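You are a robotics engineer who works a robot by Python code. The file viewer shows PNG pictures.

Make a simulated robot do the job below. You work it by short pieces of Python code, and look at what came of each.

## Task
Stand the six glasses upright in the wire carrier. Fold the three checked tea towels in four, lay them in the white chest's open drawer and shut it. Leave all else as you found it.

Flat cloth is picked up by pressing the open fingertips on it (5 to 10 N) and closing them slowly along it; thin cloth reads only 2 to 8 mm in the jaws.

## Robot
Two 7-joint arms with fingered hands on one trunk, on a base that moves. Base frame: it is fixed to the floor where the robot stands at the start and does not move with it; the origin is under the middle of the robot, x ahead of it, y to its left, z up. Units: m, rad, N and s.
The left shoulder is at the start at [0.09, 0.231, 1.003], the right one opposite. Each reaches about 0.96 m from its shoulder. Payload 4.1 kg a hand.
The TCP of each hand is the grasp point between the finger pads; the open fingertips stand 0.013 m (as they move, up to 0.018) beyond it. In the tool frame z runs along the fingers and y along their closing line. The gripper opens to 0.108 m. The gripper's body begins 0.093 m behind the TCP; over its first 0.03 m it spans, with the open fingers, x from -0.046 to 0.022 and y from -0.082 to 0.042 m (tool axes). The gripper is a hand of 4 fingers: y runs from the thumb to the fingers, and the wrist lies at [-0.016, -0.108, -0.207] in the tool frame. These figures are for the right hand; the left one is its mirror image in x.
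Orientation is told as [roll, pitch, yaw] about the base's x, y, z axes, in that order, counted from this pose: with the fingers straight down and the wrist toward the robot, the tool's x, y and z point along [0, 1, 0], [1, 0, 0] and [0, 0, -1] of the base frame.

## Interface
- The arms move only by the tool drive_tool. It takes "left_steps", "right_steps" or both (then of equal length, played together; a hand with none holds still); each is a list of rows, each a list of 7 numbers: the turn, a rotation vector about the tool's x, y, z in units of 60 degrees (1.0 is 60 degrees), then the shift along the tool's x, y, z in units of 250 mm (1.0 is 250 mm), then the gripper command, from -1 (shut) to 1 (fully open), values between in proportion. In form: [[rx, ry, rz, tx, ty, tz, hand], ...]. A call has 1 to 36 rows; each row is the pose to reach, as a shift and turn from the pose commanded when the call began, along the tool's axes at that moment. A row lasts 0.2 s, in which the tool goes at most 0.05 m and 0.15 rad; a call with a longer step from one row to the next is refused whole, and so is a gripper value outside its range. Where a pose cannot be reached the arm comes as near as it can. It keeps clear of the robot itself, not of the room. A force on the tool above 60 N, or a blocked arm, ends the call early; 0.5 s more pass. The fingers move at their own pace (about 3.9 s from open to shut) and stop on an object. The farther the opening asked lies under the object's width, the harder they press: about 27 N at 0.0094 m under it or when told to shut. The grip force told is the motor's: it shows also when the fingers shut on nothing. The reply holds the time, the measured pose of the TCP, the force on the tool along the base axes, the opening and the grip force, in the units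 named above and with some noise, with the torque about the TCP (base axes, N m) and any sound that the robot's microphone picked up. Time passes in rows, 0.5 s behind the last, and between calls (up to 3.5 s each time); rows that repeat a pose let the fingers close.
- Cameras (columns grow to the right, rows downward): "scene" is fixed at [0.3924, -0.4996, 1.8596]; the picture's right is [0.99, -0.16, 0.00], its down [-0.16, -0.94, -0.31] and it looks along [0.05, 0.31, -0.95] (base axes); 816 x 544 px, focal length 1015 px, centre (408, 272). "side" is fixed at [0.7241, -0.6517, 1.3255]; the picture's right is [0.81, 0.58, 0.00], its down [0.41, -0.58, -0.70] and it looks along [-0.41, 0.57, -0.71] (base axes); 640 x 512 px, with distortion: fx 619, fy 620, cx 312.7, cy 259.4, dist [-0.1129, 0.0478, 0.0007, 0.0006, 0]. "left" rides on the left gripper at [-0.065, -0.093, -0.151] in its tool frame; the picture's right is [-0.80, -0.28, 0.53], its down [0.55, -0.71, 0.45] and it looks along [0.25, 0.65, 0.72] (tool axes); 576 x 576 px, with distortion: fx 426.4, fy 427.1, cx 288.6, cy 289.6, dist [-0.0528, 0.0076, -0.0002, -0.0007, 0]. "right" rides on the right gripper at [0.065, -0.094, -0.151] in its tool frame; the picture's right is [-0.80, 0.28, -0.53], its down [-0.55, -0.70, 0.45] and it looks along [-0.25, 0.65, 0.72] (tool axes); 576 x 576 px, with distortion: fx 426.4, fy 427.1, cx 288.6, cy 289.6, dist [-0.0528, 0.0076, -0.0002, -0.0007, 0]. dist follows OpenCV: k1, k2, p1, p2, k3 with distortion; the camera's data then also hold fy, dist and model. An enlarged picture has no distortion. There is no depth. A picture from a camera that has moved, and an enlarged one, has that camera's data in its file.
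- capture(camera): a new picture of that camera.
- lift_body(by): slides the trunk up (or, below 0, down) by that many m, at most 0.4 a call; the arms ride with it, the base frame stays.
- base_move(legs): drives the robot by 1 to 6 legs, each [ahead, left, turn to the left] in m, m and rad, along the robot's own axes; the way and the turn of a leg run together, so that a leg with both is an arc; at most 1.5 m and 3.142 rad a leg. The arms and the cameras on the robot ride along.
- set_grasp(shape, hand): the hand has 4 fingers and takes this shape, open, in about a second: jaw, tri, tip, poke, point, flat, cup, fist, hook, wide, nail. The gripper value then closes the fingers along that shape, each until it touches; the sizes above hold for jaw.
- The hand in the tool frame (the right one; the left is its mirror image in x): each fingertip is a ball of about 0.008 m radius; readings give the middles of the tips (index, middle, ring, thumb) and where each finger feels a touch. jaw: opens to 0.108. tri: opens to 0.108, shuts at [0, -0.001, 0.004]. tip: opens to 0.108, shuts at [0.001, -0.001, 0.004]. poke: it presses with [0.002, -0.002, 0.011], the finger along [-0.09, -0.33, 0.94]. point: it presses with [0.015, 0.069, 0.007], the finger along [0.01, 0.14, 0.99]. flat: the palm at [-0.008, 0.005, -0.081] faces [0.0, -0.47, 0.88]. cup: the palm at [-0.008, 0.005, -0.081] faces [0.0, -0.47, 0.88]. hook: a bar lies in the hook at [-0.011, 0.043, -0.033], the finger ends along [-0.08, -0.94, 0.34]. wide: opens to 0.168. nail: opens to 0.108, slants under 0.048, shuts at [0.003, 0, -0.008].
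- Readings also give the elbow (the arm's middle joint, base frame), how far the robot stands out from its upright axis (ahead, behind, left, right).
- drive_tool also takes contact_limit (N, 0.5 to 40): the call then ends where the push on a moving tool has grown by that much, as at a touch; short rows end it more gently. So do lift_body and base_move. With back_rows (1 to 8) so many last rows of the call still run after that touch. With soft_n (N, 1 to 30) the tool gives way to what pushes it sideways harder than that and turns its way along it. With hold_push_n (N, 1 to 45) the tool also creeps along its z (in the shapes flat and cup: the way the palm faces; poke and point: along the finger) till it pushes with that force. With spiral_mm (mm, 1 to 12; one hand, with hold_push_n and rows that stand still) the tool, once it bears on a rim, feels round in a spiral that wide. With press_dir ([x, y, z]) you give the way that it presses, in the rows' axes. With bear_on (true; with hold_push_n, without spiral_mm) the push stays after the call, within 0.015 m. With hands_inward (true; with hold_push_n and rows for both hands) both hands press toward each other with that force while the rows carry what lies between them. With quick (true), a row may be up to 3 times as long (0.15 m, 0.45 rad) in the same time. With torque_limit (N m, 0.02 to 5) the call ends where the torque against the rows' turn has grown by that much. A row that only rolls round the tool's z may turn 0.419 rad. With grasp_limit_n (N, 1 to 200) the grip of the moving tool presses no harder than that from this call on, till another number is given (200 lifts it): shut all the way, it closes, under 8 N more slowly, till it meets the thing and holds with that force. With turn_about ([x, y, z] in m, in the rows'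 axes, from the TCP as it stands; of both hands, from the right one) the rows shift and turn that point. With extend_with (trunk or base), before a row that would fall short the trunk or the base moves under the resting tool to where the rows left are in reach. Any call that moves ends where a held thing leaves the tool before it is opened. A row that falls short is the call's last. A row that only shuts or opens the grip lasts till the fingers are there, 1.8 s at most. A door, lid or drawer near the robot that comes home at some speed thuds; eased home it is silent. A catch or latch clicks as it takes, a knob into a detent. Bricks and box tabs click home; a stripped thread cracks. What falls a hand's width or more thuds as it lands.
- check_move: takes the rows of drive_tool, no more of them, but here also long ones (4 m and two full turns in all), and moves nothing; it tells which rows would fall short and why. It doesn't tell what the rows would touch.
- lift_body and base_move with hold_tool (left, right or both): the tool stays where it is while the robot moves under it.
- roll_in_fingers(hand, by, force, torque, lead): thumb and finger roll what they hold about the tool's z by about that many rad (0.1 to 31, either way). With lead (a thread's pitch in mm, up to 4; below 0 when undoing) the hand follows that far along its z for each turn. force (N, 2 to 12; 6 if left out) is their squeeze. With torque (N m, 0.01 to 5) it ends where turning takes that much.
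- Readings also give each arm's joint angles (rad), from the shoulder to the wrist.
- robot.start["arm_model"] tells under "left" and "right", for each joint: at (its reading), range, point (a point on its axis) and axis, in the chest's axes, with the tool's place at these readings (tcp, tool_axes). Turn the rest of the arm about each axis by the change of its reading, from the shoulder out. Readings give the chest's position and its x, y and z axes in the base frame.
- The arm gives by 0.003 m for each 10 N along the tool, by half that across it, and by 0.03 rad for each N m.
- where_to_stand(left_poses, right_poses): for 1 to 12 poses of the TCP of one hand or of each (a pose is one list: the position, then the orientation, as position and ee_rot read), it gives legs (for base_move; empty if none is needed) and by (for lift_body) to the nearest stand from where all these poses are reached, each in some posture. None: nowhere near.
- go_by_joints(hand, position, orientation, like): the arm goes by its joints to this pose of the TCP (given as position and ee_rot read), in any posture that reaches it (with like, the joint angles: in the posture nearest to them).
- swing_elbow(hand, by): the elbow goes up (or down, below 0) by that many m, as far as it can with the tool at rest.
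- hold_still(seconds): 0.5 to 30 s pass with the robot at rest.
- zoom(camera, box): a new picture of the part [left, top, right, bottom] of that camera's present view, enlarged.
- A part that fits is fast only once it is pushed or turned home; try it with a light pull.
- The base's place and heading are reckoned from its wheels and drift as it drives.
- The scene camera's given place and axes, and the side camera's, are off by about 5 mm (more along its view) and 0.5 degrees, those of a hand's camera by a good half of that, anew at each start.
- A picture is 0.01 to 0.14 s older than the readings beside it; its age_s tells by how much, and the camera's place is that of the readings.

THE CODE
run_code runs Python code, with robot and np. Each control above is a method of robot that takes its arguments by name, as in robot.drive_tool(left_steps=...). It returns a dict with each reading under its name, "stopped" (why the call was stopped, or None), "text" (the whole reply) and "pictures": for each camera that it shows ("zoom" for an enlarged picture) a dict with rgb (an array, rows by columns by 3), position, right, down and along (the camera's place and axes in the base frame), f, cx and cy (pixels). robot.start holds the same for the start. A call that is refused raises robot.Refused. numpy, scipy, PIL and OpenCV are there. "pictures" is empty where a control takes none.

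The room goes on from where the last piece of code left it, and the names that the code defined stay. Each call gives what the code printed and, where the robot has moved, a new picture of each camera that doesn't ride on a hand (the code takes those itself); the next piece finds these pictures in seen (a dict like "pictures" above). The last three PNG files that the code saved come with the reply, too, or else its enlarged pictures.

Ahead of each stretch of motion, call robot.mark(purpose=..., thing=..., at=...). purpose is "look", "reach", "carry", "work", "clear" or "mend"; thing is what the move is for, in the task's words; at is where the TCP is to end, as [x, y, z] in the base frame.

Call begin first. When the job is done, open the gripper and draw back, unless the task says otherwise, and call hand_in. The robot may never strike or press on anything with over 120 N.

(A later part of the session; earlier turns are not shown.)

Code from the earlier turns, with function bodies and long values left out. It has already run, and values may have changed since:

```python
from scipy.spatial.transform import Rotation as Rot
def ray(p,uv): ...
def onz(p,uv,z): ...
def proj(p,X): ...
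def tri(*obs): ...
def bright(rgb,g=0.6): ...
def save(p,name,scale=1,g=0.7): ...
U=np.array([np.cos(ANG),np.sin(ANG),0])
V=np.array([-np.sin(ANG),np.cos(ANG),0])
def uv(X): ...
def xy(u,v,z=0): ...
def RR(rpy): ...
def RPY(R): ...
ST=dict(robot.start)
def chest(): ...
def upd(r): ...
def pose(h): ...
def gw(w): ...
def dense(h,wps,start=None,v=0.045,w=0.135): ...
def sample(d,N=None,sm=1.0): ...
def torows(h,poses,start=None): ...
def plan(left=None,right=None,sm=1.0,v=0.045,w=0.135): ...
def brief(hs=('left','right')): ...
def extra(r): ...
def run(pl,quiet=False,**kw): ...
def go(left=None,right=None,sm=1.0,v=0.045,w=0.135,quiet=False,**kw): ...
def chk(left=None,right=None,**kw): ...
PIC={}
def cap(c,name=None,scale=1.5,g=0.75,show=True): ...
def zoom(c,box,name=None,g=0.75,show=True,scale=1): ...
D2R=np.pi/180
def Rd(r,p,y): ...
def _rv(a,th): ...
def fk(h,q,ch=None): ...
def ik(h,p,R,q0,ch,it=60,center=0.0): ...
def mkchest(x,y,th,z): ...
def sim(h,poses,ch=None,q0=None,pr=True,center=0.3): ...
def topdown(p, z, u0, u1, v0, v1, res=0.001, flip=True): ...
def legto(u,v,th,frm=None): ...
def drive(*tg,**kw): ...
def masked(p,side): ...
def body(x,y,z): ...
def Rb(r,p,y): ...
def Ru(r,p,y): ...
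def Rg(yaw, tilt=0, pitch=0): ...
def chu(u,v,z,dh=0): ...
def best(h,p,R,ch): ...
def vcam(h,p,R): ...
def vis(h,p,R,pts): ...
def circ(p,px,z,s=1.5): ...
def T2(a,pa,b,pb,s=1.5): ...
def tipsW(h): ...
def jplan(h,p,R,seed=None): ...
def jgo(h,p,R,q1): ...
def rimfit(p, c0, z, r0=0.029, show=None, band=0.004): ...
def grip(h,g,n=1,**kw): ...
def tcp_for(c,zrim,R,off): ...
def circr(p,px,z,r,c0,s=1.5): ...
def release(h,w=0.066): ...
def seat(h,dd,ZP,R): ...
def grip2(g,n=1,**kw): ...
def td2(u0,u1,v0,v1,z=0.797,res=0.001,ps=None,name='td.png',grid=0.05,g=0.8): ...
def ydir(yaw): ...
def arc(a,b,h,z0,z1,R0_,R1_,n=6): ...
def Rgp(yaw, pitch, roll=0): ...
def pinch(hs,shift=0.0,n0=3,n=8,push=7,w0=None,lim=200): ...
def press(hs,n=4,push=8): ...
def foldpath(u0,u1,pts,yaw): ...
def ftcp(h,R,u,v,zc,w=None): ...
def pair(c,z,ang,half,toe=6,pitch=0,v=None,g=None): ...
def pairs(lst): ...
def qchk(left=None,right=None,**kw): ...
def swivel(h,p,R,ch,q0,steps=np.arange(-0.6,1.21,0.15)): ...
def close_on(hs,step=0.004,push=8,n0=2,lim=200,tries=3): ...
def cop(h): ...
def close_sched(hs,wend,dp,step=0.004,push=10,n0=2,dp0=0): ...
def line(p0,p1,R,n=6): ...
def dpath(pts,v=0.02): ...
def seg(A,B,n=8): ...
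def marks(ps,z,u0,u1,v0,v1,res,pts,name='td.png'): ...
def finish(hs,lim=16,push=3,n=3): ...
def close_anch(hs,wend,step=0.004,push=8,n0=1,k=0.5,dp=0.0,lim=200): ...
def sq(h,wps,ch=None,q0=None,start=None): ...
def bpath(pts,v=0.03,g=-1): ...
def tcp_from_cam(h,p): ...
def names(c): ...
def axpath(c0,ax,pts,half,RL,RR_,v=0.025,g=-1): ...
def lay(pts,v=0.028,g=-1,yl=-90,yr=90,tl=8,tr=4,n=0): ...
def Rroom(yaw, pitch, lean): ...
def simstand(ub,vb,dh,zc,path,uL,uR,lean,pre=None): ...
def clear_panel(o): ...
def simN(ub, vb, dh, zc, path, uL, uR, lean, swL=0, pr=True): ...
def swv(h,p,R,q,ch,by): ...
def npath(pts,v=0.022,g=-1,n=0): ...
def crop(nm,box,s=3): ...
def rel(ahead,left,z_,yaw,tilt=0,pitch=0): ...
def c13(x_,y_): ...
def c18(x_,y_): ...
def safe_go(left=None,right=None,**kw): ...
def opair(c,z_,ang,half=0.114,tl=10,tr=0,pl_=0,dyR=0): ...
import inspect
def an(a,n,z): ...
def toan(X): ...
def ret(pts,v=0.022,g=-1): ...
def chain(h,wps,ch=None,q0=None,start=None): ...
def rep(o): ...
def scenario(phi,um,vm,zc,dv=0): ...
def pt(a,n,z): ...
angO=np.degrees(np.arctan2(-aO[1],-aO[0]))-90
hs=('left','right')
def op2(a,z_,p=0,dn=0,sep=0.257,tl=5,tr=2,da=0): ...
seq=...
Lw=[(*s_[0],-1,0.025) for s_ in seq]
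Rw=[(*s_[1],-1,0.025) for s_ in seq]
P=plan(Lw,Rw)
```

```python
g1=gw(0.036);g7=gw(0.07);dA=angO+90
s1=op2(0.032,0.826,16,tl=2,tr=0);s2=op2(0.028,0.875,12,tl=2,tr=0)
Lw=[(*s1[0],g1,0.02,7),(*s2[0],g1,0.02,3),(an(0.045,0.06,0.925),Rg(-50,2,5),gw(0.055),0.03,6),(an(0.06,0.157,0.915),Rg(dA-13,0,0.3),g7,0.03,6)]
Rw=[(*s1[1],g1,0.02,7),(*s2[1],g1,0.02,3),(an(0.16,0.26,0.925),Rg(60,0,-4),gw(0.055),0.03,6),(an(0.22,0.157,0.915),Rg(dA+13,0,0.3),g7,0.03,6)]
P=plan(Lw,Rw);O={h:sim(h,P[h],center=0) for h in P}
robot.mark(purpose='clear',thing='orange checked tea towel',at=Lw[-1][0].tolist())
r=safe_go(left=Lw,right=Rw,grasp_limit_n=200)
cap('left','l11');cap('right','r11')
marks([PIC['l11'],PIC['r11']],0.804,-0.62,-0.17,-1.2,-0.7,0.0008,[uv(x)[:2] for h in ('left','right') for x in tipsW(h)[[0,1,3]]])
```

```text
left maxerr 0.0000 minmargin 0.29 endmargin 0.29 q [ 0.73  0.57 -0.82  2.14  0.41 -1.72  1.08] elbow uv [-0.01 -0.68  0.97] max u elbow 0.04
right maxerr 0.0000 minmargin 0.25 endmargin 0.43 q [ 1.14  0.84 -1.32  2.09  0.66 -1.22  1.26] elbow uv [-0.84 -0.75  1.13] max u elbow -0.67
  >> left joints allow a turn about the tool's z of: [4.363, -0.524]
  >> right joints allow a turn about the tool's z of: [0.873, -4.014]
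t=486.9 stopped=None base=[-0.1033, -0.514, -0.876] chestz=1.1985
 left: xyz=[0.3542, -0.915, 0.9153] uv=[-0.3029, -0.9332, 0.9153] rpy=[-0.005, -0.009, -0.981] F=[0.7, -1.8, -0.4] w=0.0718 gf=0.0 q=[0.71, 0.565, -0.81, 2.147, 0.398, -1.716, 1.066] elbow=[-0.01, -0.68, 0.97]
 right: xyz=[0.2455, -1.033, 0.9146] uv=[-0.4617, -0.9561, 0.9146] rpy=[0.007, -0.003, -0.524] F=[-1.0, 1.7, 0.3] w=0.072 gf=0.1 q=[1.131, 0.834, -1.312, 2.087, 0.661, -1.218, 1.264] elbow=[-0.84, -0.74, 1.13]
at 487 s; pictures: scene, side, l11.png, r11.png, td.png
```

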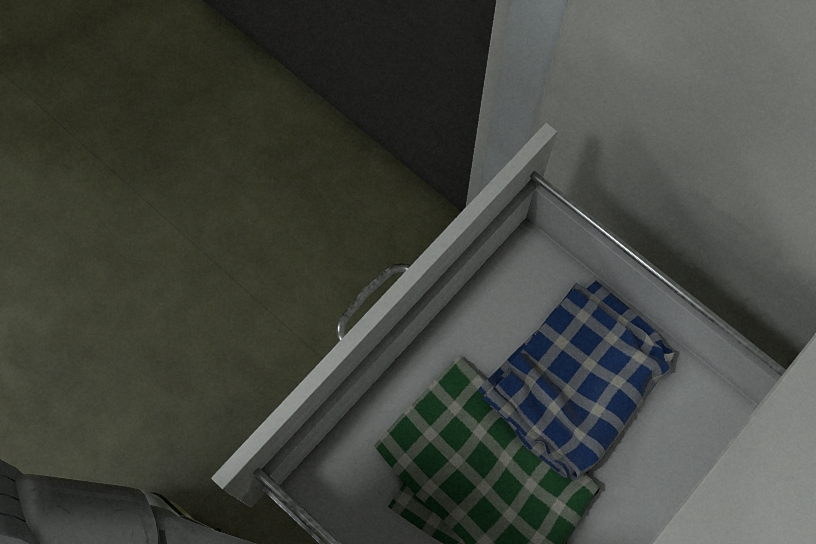

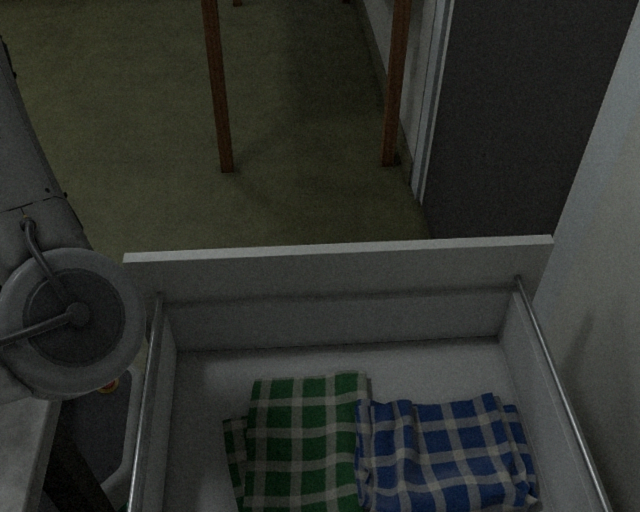

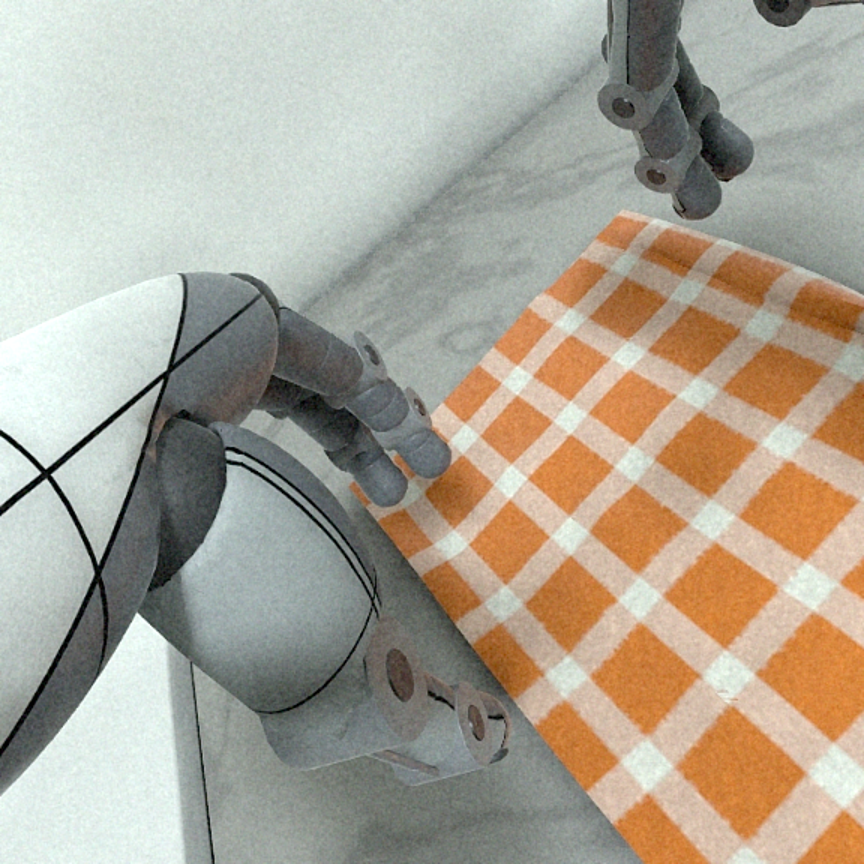

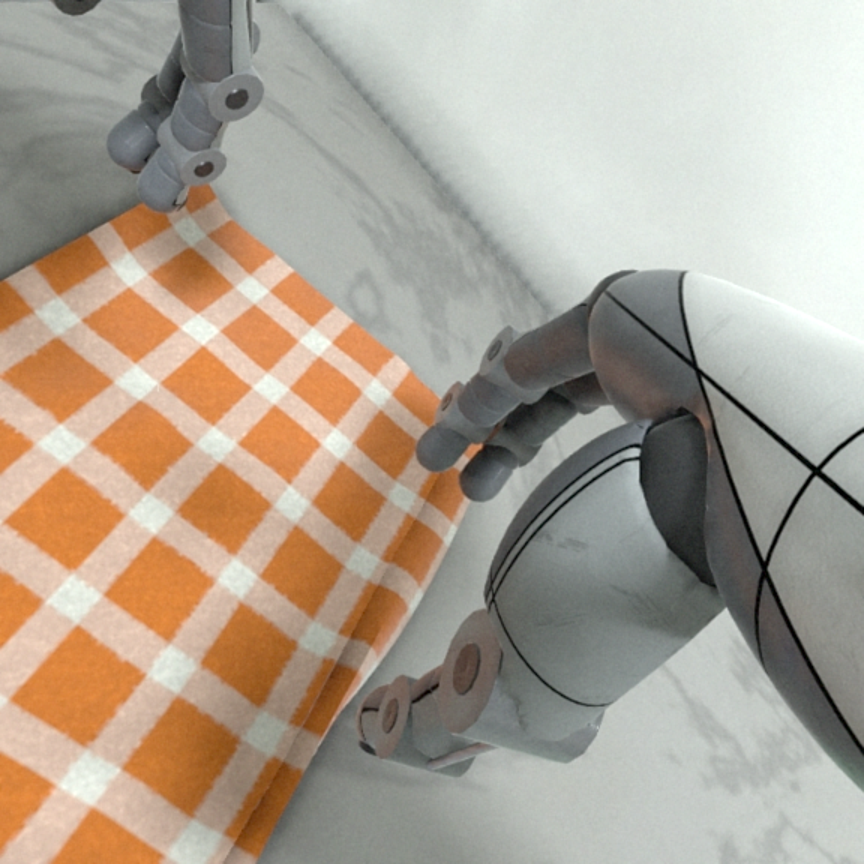

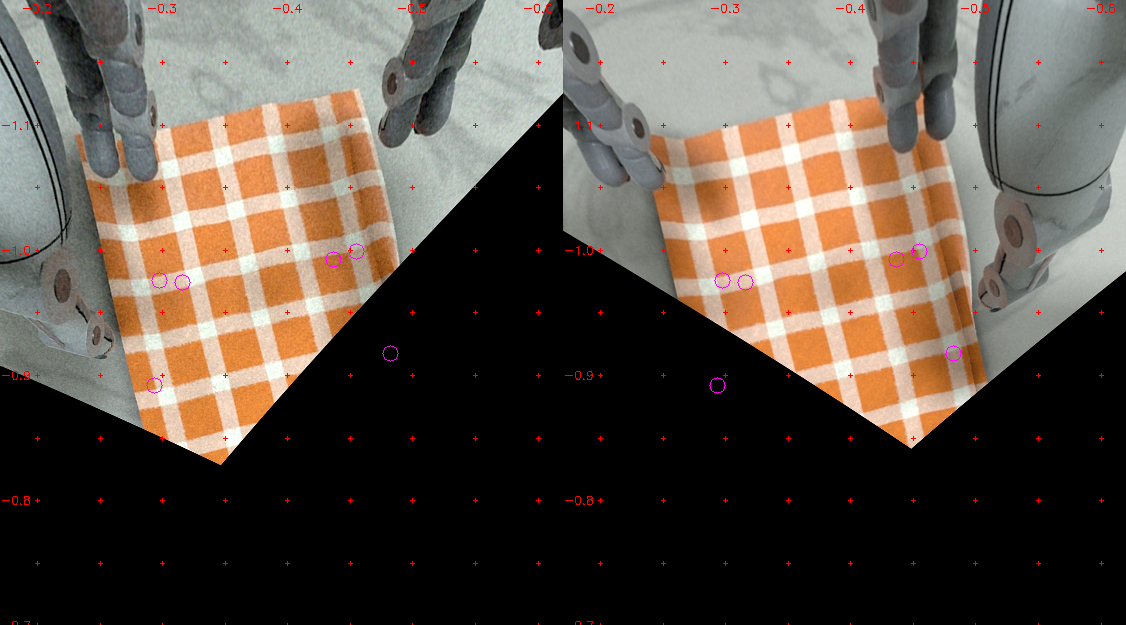

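```python
def P2(nm,px,z_=0.805): return uv(onz(PIC[nm],np.array(px)/1.5,z_))[:2]
# crossings on the 4th lengthwise stripe (n=0.164) and the 1st one
A1=P2('l11',(648,766));A2=P2('l11',(728,672));A3=P2('l11',(808,585));B1=P2('r11',(72,598));B2=P2('r11',(172,668));B3=P2('r11',(266,733))
print(A1,A2,A3,B1,B2,B3)
angO=-78;aO=ydir(angO);nO=np.array([aO[1],-aO[0]]);nO=nO if nO[1]>0 else -nO
FO=np.array([-0.238,-1.083])
for nm,pxs in (('l11',[(350,487),(530,720),(640,862),(462,440),(515,380),(570,322),(623,263),(622,211),(452,545),(502,606),(566,678),(648,766),(740,860),(728,672),(808,585)]),('r11',[(0,283),(212,187),(378,393),(400,497),(362,564),(316,642),(266,733),(195,845),(350,640),(305,730),(240,835),(375,665),(260,862)])):
    for px in pxs: print(nm,px,toan(xy(*P2(nm,px),0.805)).round(3)[:2])
```

```text
[-0.3034 -0.8822] [-0.347  -0.8944] [-0.3892 -0.9041] [-0.3941 -0.9044] [-0.4374 -0.9152] [-0.4802 -0.9257]
l11 (350, 487) [-0.005 -0.008]
l11 (530, 720) [-0.003  0.167]
l11 (640, 862) [-0.002  0.23 ]
l11 (462, 440) [0.061 0.033]
l11 (515, 380) [0.105 0.031]
l11 (570, 322) [0.149 0.032]
l11 (623, 263) [0.193 0.031]
l11 (622, 211) [0.222 0.002]
l11 (452, 545) [0.019 0.076]
l11 (502, 606) [0.019 0.121]
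l11 (566, 678) [0.02  0.165]
l11 (648, 766) [0.022 0.21 ]
l11 (740, 860) [0.025 0.249]
l11 (728, 672) [0.067 0.207]
l11 (808, 585) [0.111 0.206]
r11 (0, 283) [-0.001  0.126]
r11 (212, 187) [ 0.008 -0.008]
r11 (378, 393) [0.156 0.029]
r11 (400, 497) [0.198 0.075]
r11 (362, 564) [0.2   0.119]
r11 (316, 642) [0.202 0.163]
r11 (266, 733) [0.204 0.204]
r11 (195, 845) [0.204 0.247]
r11 (350, 640) [0.214 0.153]
r11 (305, 730) [0.217 0.195]
r11 (240, 835) [0.216 0.237]
r11 (375, 665) [0.23  0.155]
r11 (260, 862) [0.227 0.24 ]
at 487 s; pictures: none, as the robot has not moved
```

```python
dA=angO+90
def sp(n,z_,p=0.3,toe=10,tl=3,aL=0.036,aR=0.186): return (an(aL,n,z_),Rg(dA-toe,-tl,p)),(an(aR,n,z_),Rg(dA+toe,tl,p))
seq=[sp(0.163,0.84),sp(0.163,0.8165)]
Lw=[(*seq[0][0],g7,0.03),(*seq[1][0],g7,0.01)];Rw=[(*seq[0][1],g7,0.03),(*seq[1][1],g7,0.01)]
robot.mark(purpose='reach',thing='orange checked tea towel',at=Lw[-1][0].tolist())
r=safe_go(left=Lw,right=Rw)
if r is not None and not ST['stopped']:
    press(hs,4,9)
    for h in hs: print(toan(tipsW(h)).round(4).tolist())
    cap('left','l12');cap('right','r12')
```

```text
>> left joints allow a turn about the tool's z of: [4.363, -0.698]
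  >> right joints allow a turn about the tool's z of: [0.873, -0.698]
t=489.3 stopped=None base=[-0.1033, -0.514, -0.876] chestz=1.1974
 left: xyz=[0.3502, -0.9157, 0.8164] uv=[-0.3065, -0.9312, 0.8164] rpy=[-0.049, -0.002, -0.855] F=[-0.4, 0.7, 0.2] w=0.0718 gf=0.1 q=[0.564, 0.51, -0.892, 2.002, 0.199, -1.557, 1.166] elbow=[-0.02, -0.63, 0.92]
 right: xyz=[0.2556, -1.0335, 0.8167] uv=[-0.4542, -0.9629, 0.8167] rpy=[0.047, -0.002, -0.503] F=[-1.1, 0.3, 1.1] w=0.072 gf=0.0 q=[0.991, 0.752, -1.375, 1.918, 0.506, -1.045, 1.246] elbow=[-0.83, -0.73, 1.07]
  >> left_mean force: [0.01, 0.56, 6.43]
  >> right_mean force: [-0.63, 0.11, 6.48]
  >> left joints allow a turn about the tool's z of: [4.363, -0.698]
  >> right joints allow a turn about the tool's z of: [0.698, -0.698]
t=490.6 stopped=None base=[-0.1033, -0.514, -0.876] chestz=1.1975
 left: xyz=[0.3506, -0.9154, 0.8133] uv=[-0.306, -0.9313, 0.8133] rpy=[-0.047, -0.012, -0.848] F=[-0.3, 0.7, 8.7] w=0.0689 gf=0.0 q=[0.557, 0.506, -0.897, 1.99, 0.178, -1.545, 1.171] elbow=[-0.02, -0.63, 0.92]
 right: xyz=[0.256, -1.0323, 0.8139] uv=[-0.4531, -0.9622, 0.8139] rpy=[0.045, -0.007, -0.499] F=[-0.4, 0.6, 9.0] w=0.0617 gf=1.4 q=[0.984, 0.747, -1.375, 1.908, 0.496, -1.038, 1.243] elbow=[-0.83, -0.73, 1.06]
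[[-0.3138, -0.9732, 0.8105], [-0.2961, -0.9739, 0.8097], [-0.2765, -0.9228, 0.8719], [-0.3029, -0.8875, 0.8113]]
[[-0.4294, -0.9937, 0.8106], [-0.4472, -1.0016, 0.8101], [-0.4835, -0.9662, 0.8782], [-0.4717, -0.9281, 0.8099]]
[[0.0513, 0.1231, 0.8105], [0.0341, 0.1188, 0.8097], [0.0044, 0.1647, 0.8719], [0.0228, 0.2047, 0.8113]]
[[0.1686, 0.1272, 0.8106], [0.1877, 0.1231, 0.8101], [0.2159, 0.1653, 0.8782], [0.1964, 0.2001, 0.8099]]
at 491 s; pictures: scene, side, l12.png, r12.png
```

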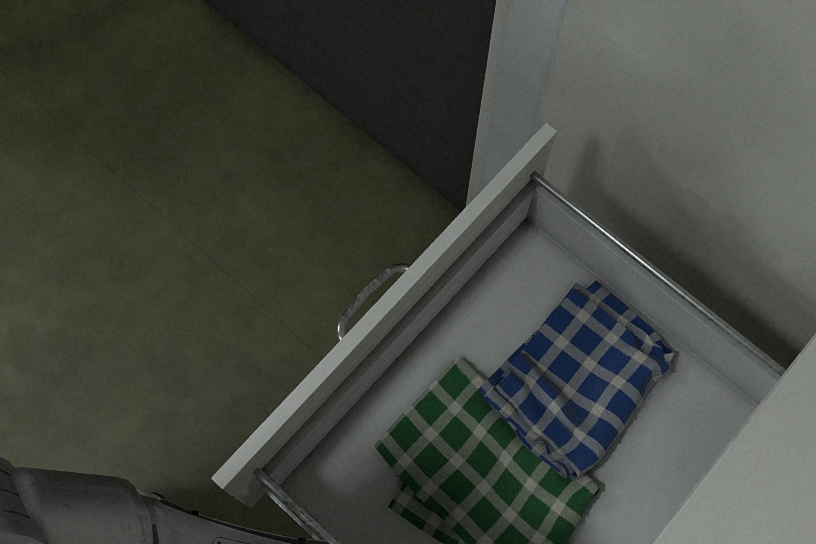

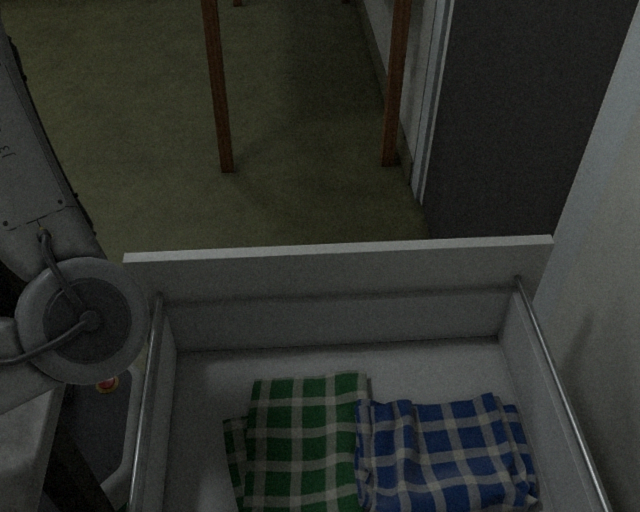

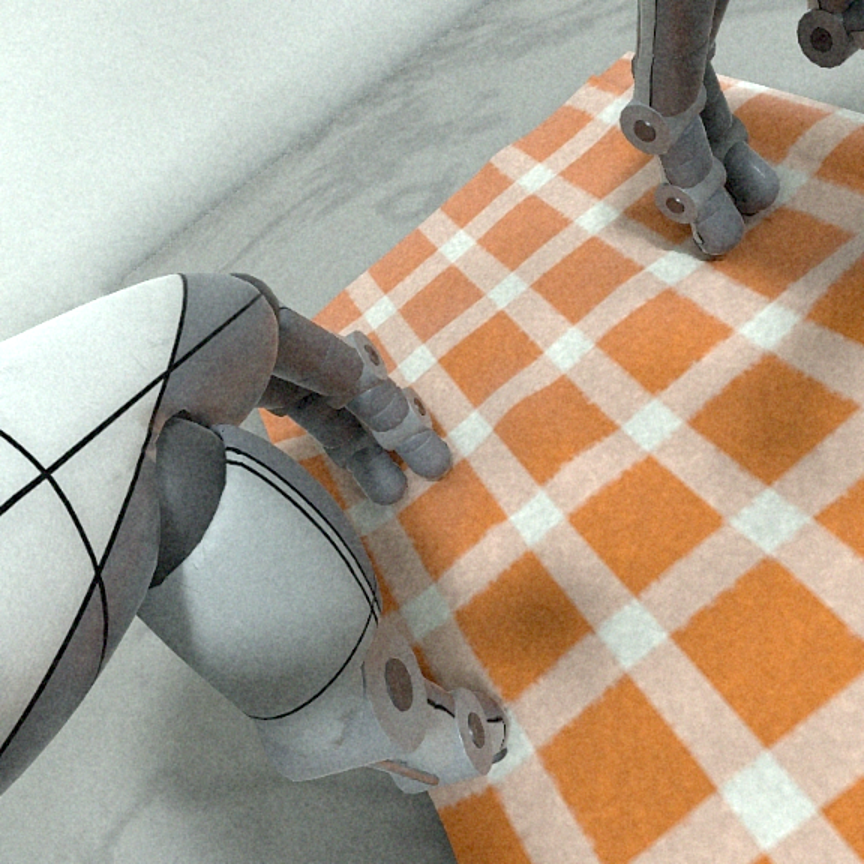

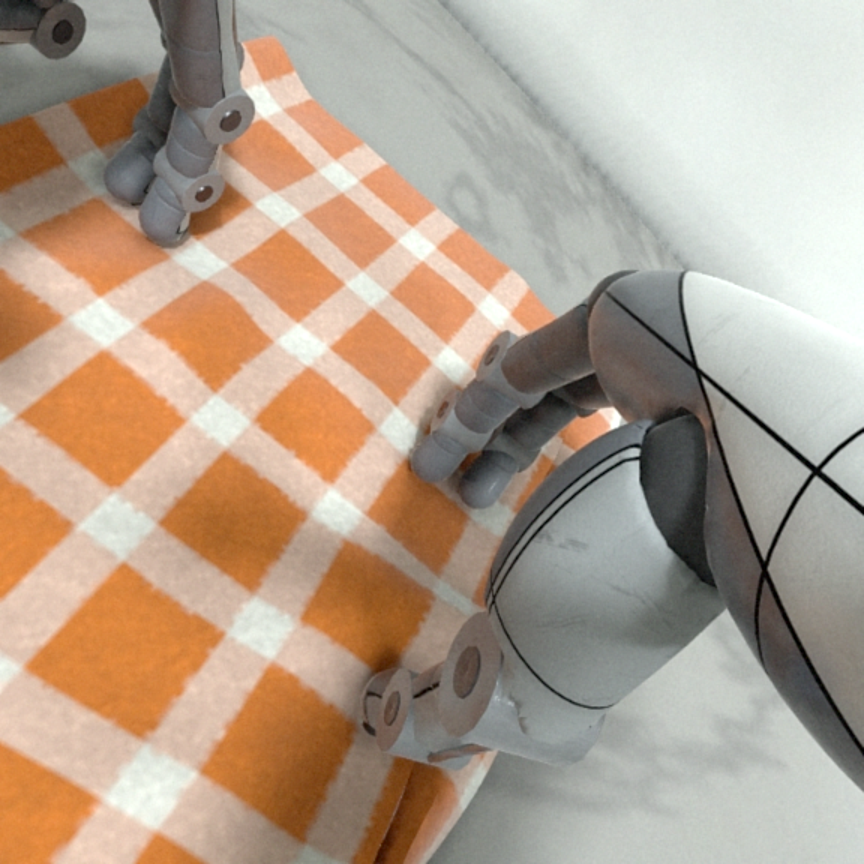

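```python
close_anch(hs,0.025,push=8,k=0.38)
cap('left','l13');cap('right','r13')
zoom('right',(200,280,420,500),'zr')
for h in hs: print(toan(tipsW(h)).round(4).tolist())
```

```text
>> left joints allow a turn about the tool's z of: [4.363, -0.698]
  >> right joints allow a turn about the tool's z of: [0.873, -0.873]
t=493.5 stopped=None base=[-0.1033, -0.514, -0.876] chestz=1.1975
 left: xyz=[0.3394, -0.9043, 0.812] uv=[-0.3077, -0.9156, 0.812] rpy=[-0.051, -0.012, -0.846] F=[1.3, -2.6, 6.9] w=0.0185 gf=3.9 q=[0.531, 0.506, -0.906, 2.033, 0.155, -1.567, 1.183] elbow=[-0.02, -0.62, 0.91]
 right: xyz=[0.2446, -1.025, 0.8123] uv=[-0.4574, -0.9493, 0.8123] rpy=[0.049, -0.01, -0.499] F=[1.5, 1.9, 3.2] w=0.0197 gf=7.4 q=[0.96, 0.764, -1.374, 1.951, 0.468, -1.052, 1.258] elbow=[-0.83, -0.72, 1.06]
left (array([-0.018,  0.027]), np.float64(6.9)) [[-0.0088, 0.0144, 0.0035], [0.0105, 0.0136, 0.0019], [0.0272, -0.0056, -0.0695], [-0.0019, -0.006, -0.0007]]
right (array([0.008, 0.106]), np.float64(3.2)) [[0.0089, 0.0132, 0.0014], [-0.0103, 0.0147, 0.002], [-0.0272, -0.0062, -0.0658], [0.0015, -0.0038, -0.0017]]
[[0.0446, 0.1655, 0.8091], [0.0254, 0.1631, 0.8097], [0.002, 0.1794, 0.88], [0.0342, 0.1845, 0.8127]]
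[[0.1756, 0.1649, 0.8115], [0.1942, 0.16, 0.8099], [0.2179, 0.1777, 0.8766], [0.1861, 0.1804, 0.814]]
at 494 s; pictures: scene, side, l13.png, r13.png, zr.png
```

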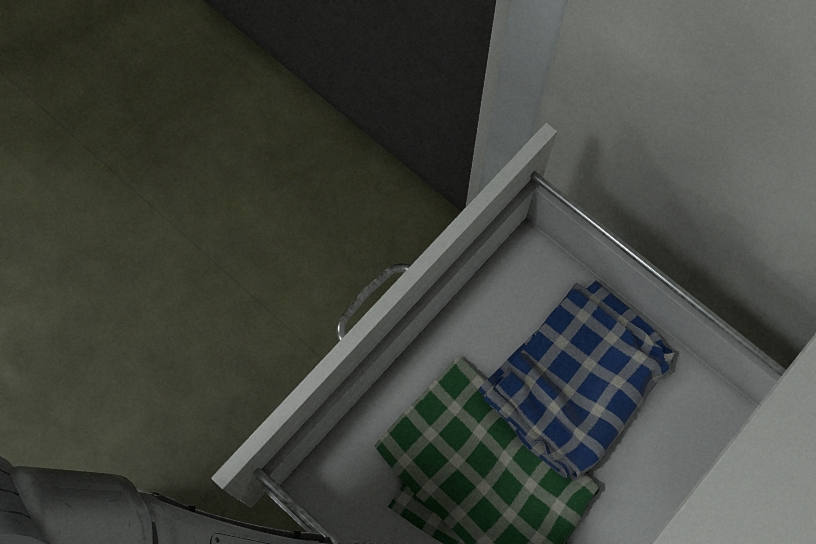

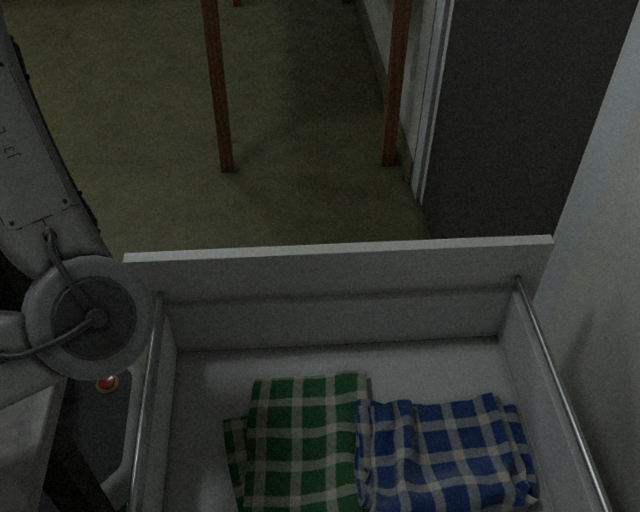

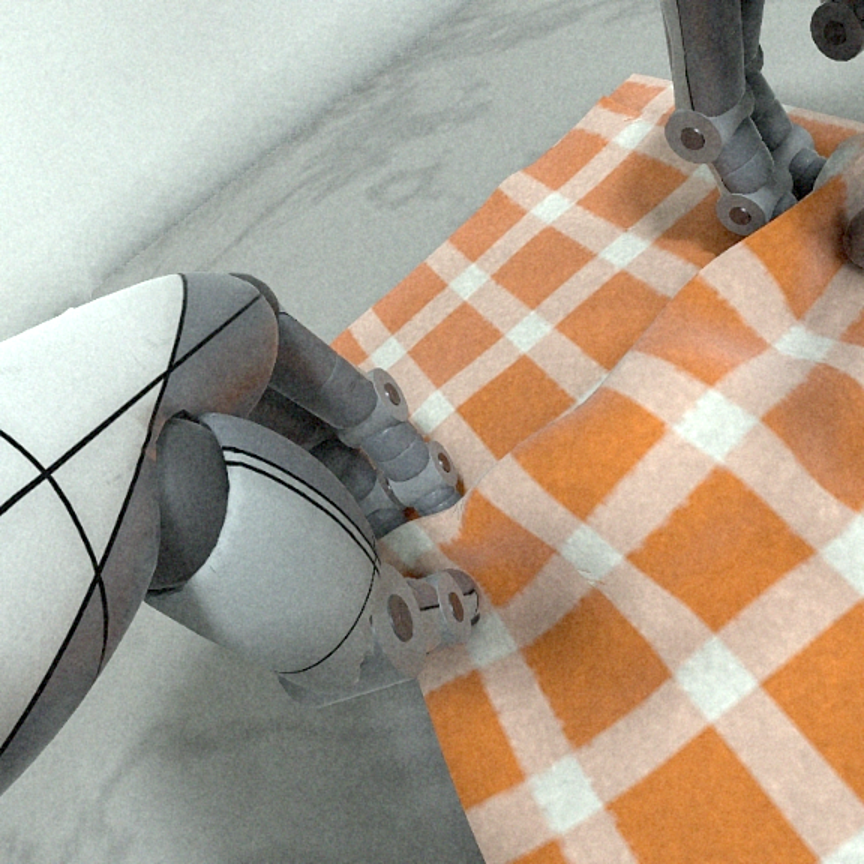

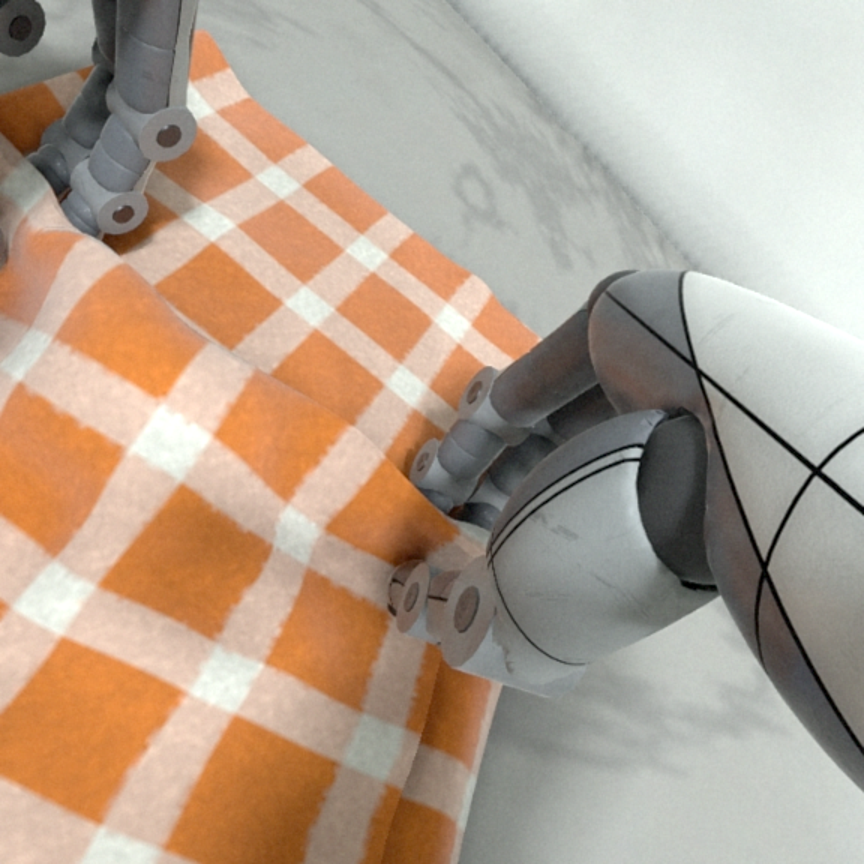

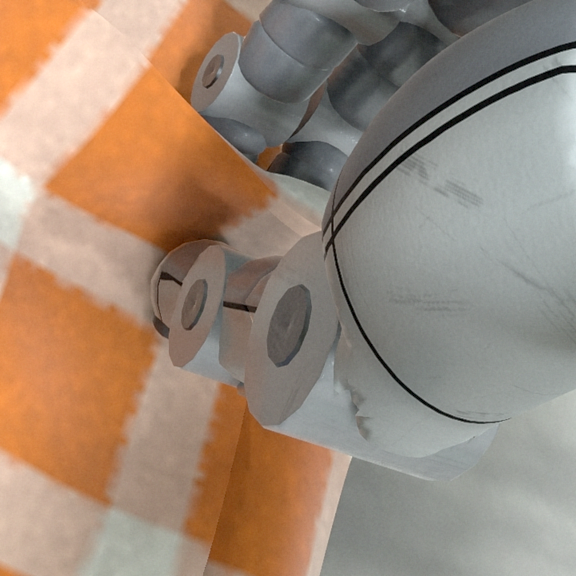

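```python
finish(hs,lim=18,push=3,n=3)
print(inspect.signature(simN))
print(ST['stands out'])
def pairU(uc,v_,z_,p=0,ln=0,rot=0,sep=0.15,toe=10,tl=3):
    out=[]
    for sg in (1,-1):
        R_=Rot.from_rotvec(V*(-ln*D2R)).as_matrix()@Rot.from_rotvec(U*(-p*D2R)).as_matrix()@Rg(-sg*toe,-sg*tl,0)
        Rz=Rot.from_euler('z',rot*D2R).as_matrix()
        out.append((xy(uc,v_,z_)+Rz@(U*sg*sep/2),Rz@R_))
    return out
def simD(ub,vb,zc,dh,uc=0.15,ln=0,pend=-18,pr=True):
    ch=chu(ub,vb,zc,dh);c0_=chest();res={}
    path=[(-0.50,0.98,0),(-0.50,0.80,0),(-0.505,0.765,-3),(-0.58,0.705,-10),(-0.675,0.642,pend),(-0.69,0.642,pend),(-0.685,0.70,-10),(-0.62,0.84,0)]
    for i,h in enumerate(hs):
        wp=[pairU(uc,v_,z_,p_,ln)[i] for v_,z_,p_ in path]
        p,R=pose(h);st=(ch[0]+ch[1]@(c0_[1].T@(p-c0_[0])),ch[1]@c0_[1].T@R,-1)
        o0=sim(h,sample(dense(h,[(st[0]+[0,0,0.17],st[1]),wp[0]],start=st),None,0.01),ch=ch,center=0,pr=False)
        o=sim(h,sample(dense(h,wp[1:],start=wp[0]+(-1,)),None,0.01),ch=ch,q0=o0[-1][0],center=0,pr=False)
        el=np.array([uv(x[3][3]) for x in o])
        res[h]=o
        if pr: print('  ',h,'pre',rep(o0),'| lay',rep(o),'panel',clear_panel(o),'elbow umax %.2f zmin %.2f'%(el[:,0].max(),el[:,2].min()),'el@low',el[int(np.argmin([uv(x[3][-1])[2] for x in o]))].round(2))
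    return res
for st_ in [(-0.2,-0.16,1.197,25),(-0.1,-0.1,1.197,15),(-0.15,-0.12,1.197,20),(0.0,-0.03,1.197,12),(0.1,0.0,1.197,0),(0.1,0.0,1.12,0),(-0.2,-0.16,1.12,25)]:
    print(st_);simD(*st_)
```

```text
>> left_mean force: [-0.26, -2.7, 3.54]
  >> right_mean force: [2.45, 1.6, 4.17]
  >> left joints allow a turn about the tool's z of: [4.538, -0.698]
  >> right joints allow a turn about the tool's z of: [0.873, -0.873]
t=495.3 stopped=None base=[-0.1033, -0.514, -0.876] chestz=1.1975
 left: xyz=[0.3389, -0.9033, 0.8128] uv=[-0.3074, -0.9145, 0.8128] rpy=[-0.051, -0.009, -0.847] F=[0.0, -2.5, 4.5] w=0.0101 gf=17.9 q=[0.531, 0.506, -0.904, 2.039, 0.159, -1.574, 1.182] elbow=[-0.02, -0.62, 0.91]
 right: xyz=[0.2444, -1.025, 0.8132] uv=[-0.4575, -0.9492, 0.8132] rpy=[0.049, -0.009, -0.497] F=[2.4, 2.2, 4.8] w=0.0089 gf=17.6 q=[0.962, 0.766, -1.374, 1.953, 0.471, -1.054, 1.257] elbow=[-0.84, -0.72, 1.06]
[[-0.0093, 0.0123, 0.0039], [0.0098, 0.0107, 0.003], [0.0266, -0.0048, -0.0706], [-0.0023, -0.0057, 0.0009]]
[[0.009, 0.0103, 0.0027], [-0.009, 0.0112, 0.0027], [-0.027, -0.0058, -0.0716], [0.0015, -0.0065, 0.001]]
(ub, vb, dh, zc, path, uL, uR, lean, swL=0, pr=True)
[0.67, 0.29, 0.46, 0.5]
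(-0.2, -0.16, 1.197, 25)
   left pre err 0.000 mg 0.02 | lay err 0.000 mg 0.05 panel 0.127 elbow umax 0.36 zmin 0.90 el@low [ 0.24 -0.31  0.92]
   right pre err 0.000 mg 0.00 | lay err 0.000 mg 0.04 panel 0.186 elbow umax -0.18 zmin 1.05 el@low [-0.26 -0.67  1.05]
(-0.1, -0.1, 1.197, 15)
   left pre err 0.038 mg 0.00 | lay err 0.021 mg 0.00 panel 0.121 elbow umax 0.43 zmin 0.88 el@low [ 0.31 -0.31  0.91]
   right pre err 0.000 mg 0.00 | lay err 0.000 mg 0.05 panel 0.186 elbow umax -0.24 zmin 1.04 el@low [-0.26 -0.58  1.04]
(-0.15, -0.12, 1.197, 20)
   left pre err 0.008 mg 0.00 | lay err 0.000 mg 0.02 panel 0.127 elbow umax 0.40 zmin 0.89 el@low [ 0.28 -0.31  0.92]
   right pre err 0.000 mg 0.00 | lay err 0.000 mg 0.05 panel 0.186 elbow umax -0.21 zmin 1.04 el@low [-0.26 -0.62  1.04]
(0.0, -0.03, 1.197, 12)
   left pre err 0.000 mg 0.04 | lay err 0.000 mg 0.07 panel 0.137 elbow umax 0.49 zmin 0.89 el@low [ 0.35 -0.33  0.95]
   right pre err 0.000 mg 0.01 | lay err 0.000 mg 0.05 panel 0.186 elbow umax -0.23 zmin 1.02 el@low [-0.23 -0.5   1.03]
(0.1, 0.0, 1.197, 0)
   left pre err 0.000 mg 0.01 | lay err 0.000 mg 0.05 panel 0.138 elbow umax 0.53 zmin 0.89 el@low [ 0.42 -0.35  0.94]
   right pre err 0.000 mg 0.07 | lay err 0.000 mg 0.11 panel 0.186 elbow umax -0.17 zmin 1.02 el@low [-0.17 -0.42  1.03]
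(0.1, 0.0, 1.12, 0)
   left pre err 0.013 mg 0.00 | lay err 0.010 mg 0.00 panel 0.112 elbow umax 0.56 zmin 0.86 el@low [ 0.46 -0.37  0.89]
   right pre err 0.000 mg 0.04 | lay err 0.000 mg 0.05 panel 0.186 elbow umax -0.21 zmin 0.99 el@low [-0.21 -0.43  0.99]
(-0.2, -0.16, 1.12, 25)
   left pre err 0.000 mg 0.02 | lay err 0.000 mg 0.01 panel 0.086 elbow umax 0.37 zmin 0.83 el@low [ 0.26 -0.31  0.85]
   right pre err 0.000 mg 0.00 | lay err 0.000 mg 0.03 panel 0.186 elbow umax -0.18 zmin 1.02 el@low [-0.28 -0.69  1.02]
at 496 s; pictures: scene, side
```

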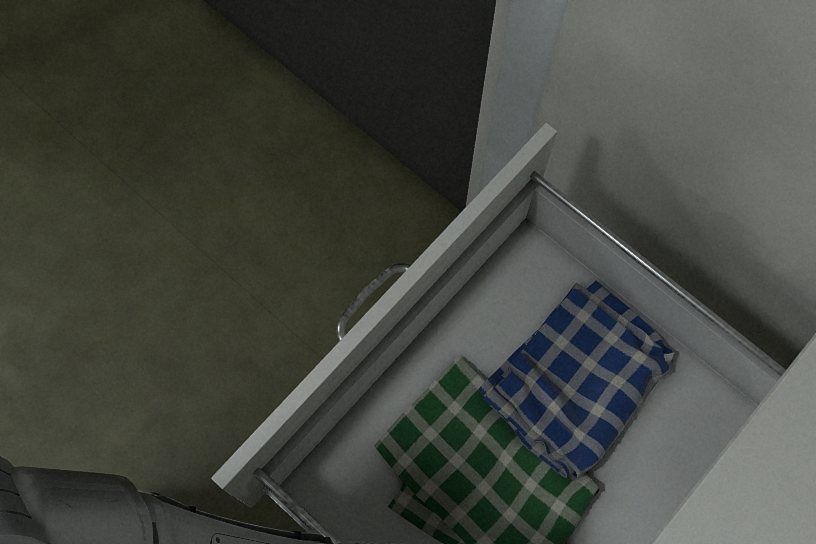

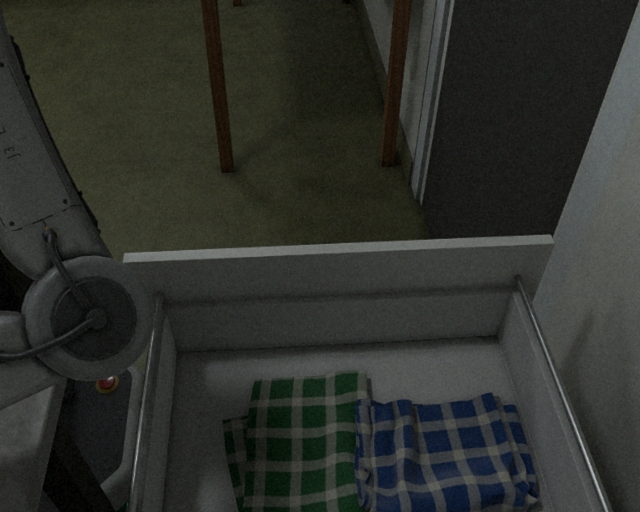

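```python
ps=seen['side']
for px in [(228,172),(388,165),(236,6),(420,205)]: print(px,uv(onz(ps,np.array(px),0.0)).round(3))
def simD(ub,vb,zc,dh,uc=0.15,ln=0,pend=-18,pr=True,zl=0.99):
    ch=chu(ub,vb,zc,dh);c0_=chest();res={}
    path=[(-0.52,0.80,2),(-0.52,0.765,0),(-0.585,0.705,-9),(-0.675,0.642,pend),(-0.69,0.642,pend),(-0.685,0.70,-10),(-0.62,0.84,0)]
    for i,h in enumerate(hs):
        wp=[pairU(uc,v_,z_,p_,ln)[i] for v_,z_,p_ in path]
        p,R=pose(h);st=(ch[0]+ch[1]@(c0_[1].T@(p-c0_[0])),ch[1]@c0_[1].T@R,-1)
        up=st[0].copy();up[2]=zl+(zc-c0_[0][2])
        o0=sim(h,sample(dense(h,[(up,st[1]),wp[0]],start=st),None,0.01),ch=ch,center=0,pr=False)
        o=sim(h,sample(dense(h,wp[1:],start=wp[0]+(-1,)),None,0.01),ch=ch,q0=o0[-1][0],center=0,pr=False)
        el=np.array([uv(x[3][3]) for x in o0+o])
        res[h]=o
        if pr: print('  ',h,'carry',uv(up).round(2),'pre',rep(o0),'| lay',rep(o),'panel',clear_panel(o0+o),'elbow umax %.2f zmin %.2f'%(el[:,0].max(),el[:,2].min()),'q',o[0][0].round(2))
    return res
for st_ in [(0.0,0.03,1.197,12),(0.0,0.06,1.197,12),(-0.08,0.0,1.197,20),(-0.15,-0.04,1.197,25),(-0.2,-0.08,1.197,28),(0.03,0.05,1.197,5),(-0.08,0.0,1.25,20)]:
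    print(st_);simD(*st_)
```

```text
(228, 172) [-0.037  0.781  0.   ]
(388, 165) [0.528 0.786 0.   ]
(236, 6) [-0.05   2.196  0.   ]
(420, 205) [0.601 0.564 0.   ]
(0.0, 0.03, 1.197, 12)
   left carry [ 0.21 -0.52  0.99] pre err 0.000 mg 0.05 | lay err 0.003 mg 0.37 panel 0.153 elbow umax 0.50 zmin 0.92 q [ 0.49  0.59 -0.88  1.92  0.39 -1.19  0.75]
   right carry [ 0.07 -0.58  0.99] pre err 0.000 mg 0.35 | lay err 0.000 mg 0.55 panel 0.186 elbow umax -0.19 zmin 1.01 q [ 0.87  0.62 -1.47  1.97  0.27 -1.4   1.74]
(0.0, 0.06, 1.197, 12)
   left carry [ 0.21 -0.49  0.99] pre err 0.000 mg 0.05 | lay err 0.043 mg 0.40 panel 0.159 elbow umax 0.49 zmin 0.92 q [ 0.55  0.56 -0.88  1.82  0.42 -1.16  0.73]
   right carry [ 0.07 -0.55  0.99] pre err 0.000 mg 0.36 | lay err 0.000 mg 0.62 panel 0.186 elbow umax -0.15 zmin 1.01 q [ 0.89  0.63 -1.44  1.89  0.31 -1.34  1.69]
(-0.08, 0.0, 1.197, 20)
   left carry [ 0.2  -0.51  0.99] pre err 0.000 mg 0.05 | lay err 1.272 mg 0.00 panel 0.097 elbow umax 0.43 zmin 0.87 q [ 0.52  0.62 -0.86  1.89  0.51 -1.12  0.59]
   right carry [ 0.07 -0.59  0.99] pre err 0.000 mg 0.34 | lay err 0.000 mg 0.47 panel 0.186 elbow umax -0.24 zmin 1.00 q [ 0.88  0.57 -1.48  1.97  0.27 -1.54  1.88]
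(-0.15, -0.04, 1.197, 25)
   left carry [ 0.18 -0.53  0.99] pre err 0.000 mg 0.03 | lay err 1.359 mg 0.00 panel 0.156 elbow umax 0.38 zmin 0.93 q [ 0.5   0.68 -0.82  1.89  0.63 -1.07  0.44]
   right carry [ 0.06 -0.62  0.99] pre err 0.000 mg 0.25 | lay err 0.000 mg 0.36 panel 0.186 elbow umax -0.26 zmin 0.99 q [ 0.91  0.47 -1.51  1.94  0.3  -1.65  1.99]
(-0.2, -0.08, 1.197, 28)
   left carry [ 0.15 -0.55  0.99] pre err 0.000 mg 0.05 | lay err 0.002 mg 0.33 panel 0.156 elbow umax 0.37 zmin 0.92 q [ 0.47  0.74 -0.78  1.91  0.72 -1.04  0.32]
   right carry [ 0.04 -0.65  0.99] pre err 0.000 mg 0.17 | lay err 0.000 mg 0.28 panel 0.186 elbow umax -0.27 zmin 0.99 q [ 0.93  0.37 -1.52  1.9   0.32 -1.73  2.07]
(0.03, 0.05, 1.197, 5)
   left carry [ 0.17 -0.52  0.99] pre err 0.000 mg 0.05 | lay err 0.000 mg 0.50 panel 0.152 elbow umax 0.49 zmin 0.92 q [ 0.44  0.63 -0.83  1.94  0.35 -1.22  0.83]
   right carry [ 0.03 -0.56  0.99] pre err 0.000 mg 0.37 | lay err 0.000 mg 0.51 panel 0.186 elbow umax -0.12 zmin 1.01 q [ 0.92  0.56 -1.47  1.87  0.31 -1.3   1.63]
(-0.08, 0.0, 1.25, 20)
   left carry [ 0.2  -0.51  1.04] pre err 0.000 mg 0.04 | lay err 0.054 mg 0.32 panel 0.171 elbow umax 0.45 zmin 0.97 q [ 0.49  0.59 -0.92  1.77  0.46 -0.99  0.58]
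   right carry [ 0.07 -0.59  1.04] pre err 0.000 mg 0.35 | lay err 0.000 mg 0.56 panel 0.186 elbow umax -0.20 zmin 1.03 q [ 0.81  0.53 -1.51  1.85  0.19 -1.44  1.87]
at 496 s; pictures: none, as the robot has not moved
```

```python
simD(-0.185,-0.10,1.197,26,zl=0.96)
seq=[sp(0.177,0.85,p=1,toe=9),sp(0.165,0.995,p=9,toe=8,tl=5)]
Lw=[(*s_[0],-1,0.025) for s_ in seq];Rw=[(*s_[1],-1,0.025) for s_ in seq]
P=plan(Lw,Rw);O={h:sim(h,P[h],center=0) for h in P}
robot.mark(purpose='work',thing='orange checked tea towel',at=Lw[-1][0].tolist())
r=safe_go(left=Lw,right=Rw)
cap('left','l14');cap('right','r14')
```

```text
left carry [ 0.15 -0.58  0.96] pre err 0.000 mg 0.15 | lay err 0.000 mg 0.50 panel 0.154 elbow umax 0.37 zmin 0.92 q [ 0.41  0.8  -0.79  2.01  0.67 -1.03  0.41]
   right carry [ 0.03 -0.68  0.96] pre err 0.000 mg 0.12 | lay err 0.000 mg 0.24 panel 0.186 elbow umax -0.27 zmin 0.97 q [ 0.89  0.34 -1.53  1.93  0.28 -1.77  2.06]
left maxerr 0.0000 minmargin 0.11 endmargin 0.11 q [ 0.76  0.5  -0.74  2.25  0.26 -1.89  1.19] elbow uv [-0.04 -0.69  0.97] max u elbow -0.02
right maxerr 0.0000 minmargin 0.33 endmargin 0.33 q [ 1.15  0.9  -1.21  2.18  0.63 -1.2   1.33] elbow uv [-0.86 -0.74  1.15] max u elbow -0.84
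  >> left joints allow a turn about the tool's z of: [4.538, -0.175]
  >> right joints allow a turn about the tool's z of: [1.047, -4.014]
t=497.9 stopped=None base=[-0.1033, -0.514, -0.876] chestz=1.1982
 left: xyz=[0.3484, -0.9153, 0.9924] uv=[-0.3076, -0.9298, 0.9924] rpy=[-0.084, -0.148, -0.81] F=[-0.2, -1.0, -2.1] w=0.0091 gf=17.6 q=[0.75, 0.496, -0.737, 2.255, 0.267, -1.897, 1.185] elbow=[-0.04, -0.69, 0.97]
 right: xyz=[0.2537, -1.0328, 0.9926] uv=[-0.4552, -0.9611, 0.9926] rpy=[0.084, -0.152, -0.553] F=[2.0, -0.2, 0.2] w=0.0048 gf=18.1 q=[1.15, 0.897, -1.21, 2.187, 0.623, -1.216, 1.339] elbow=[-0.86, -0.74, 1.15]
at 500 s; pictures: scene, side, l14.png, r14.png
```

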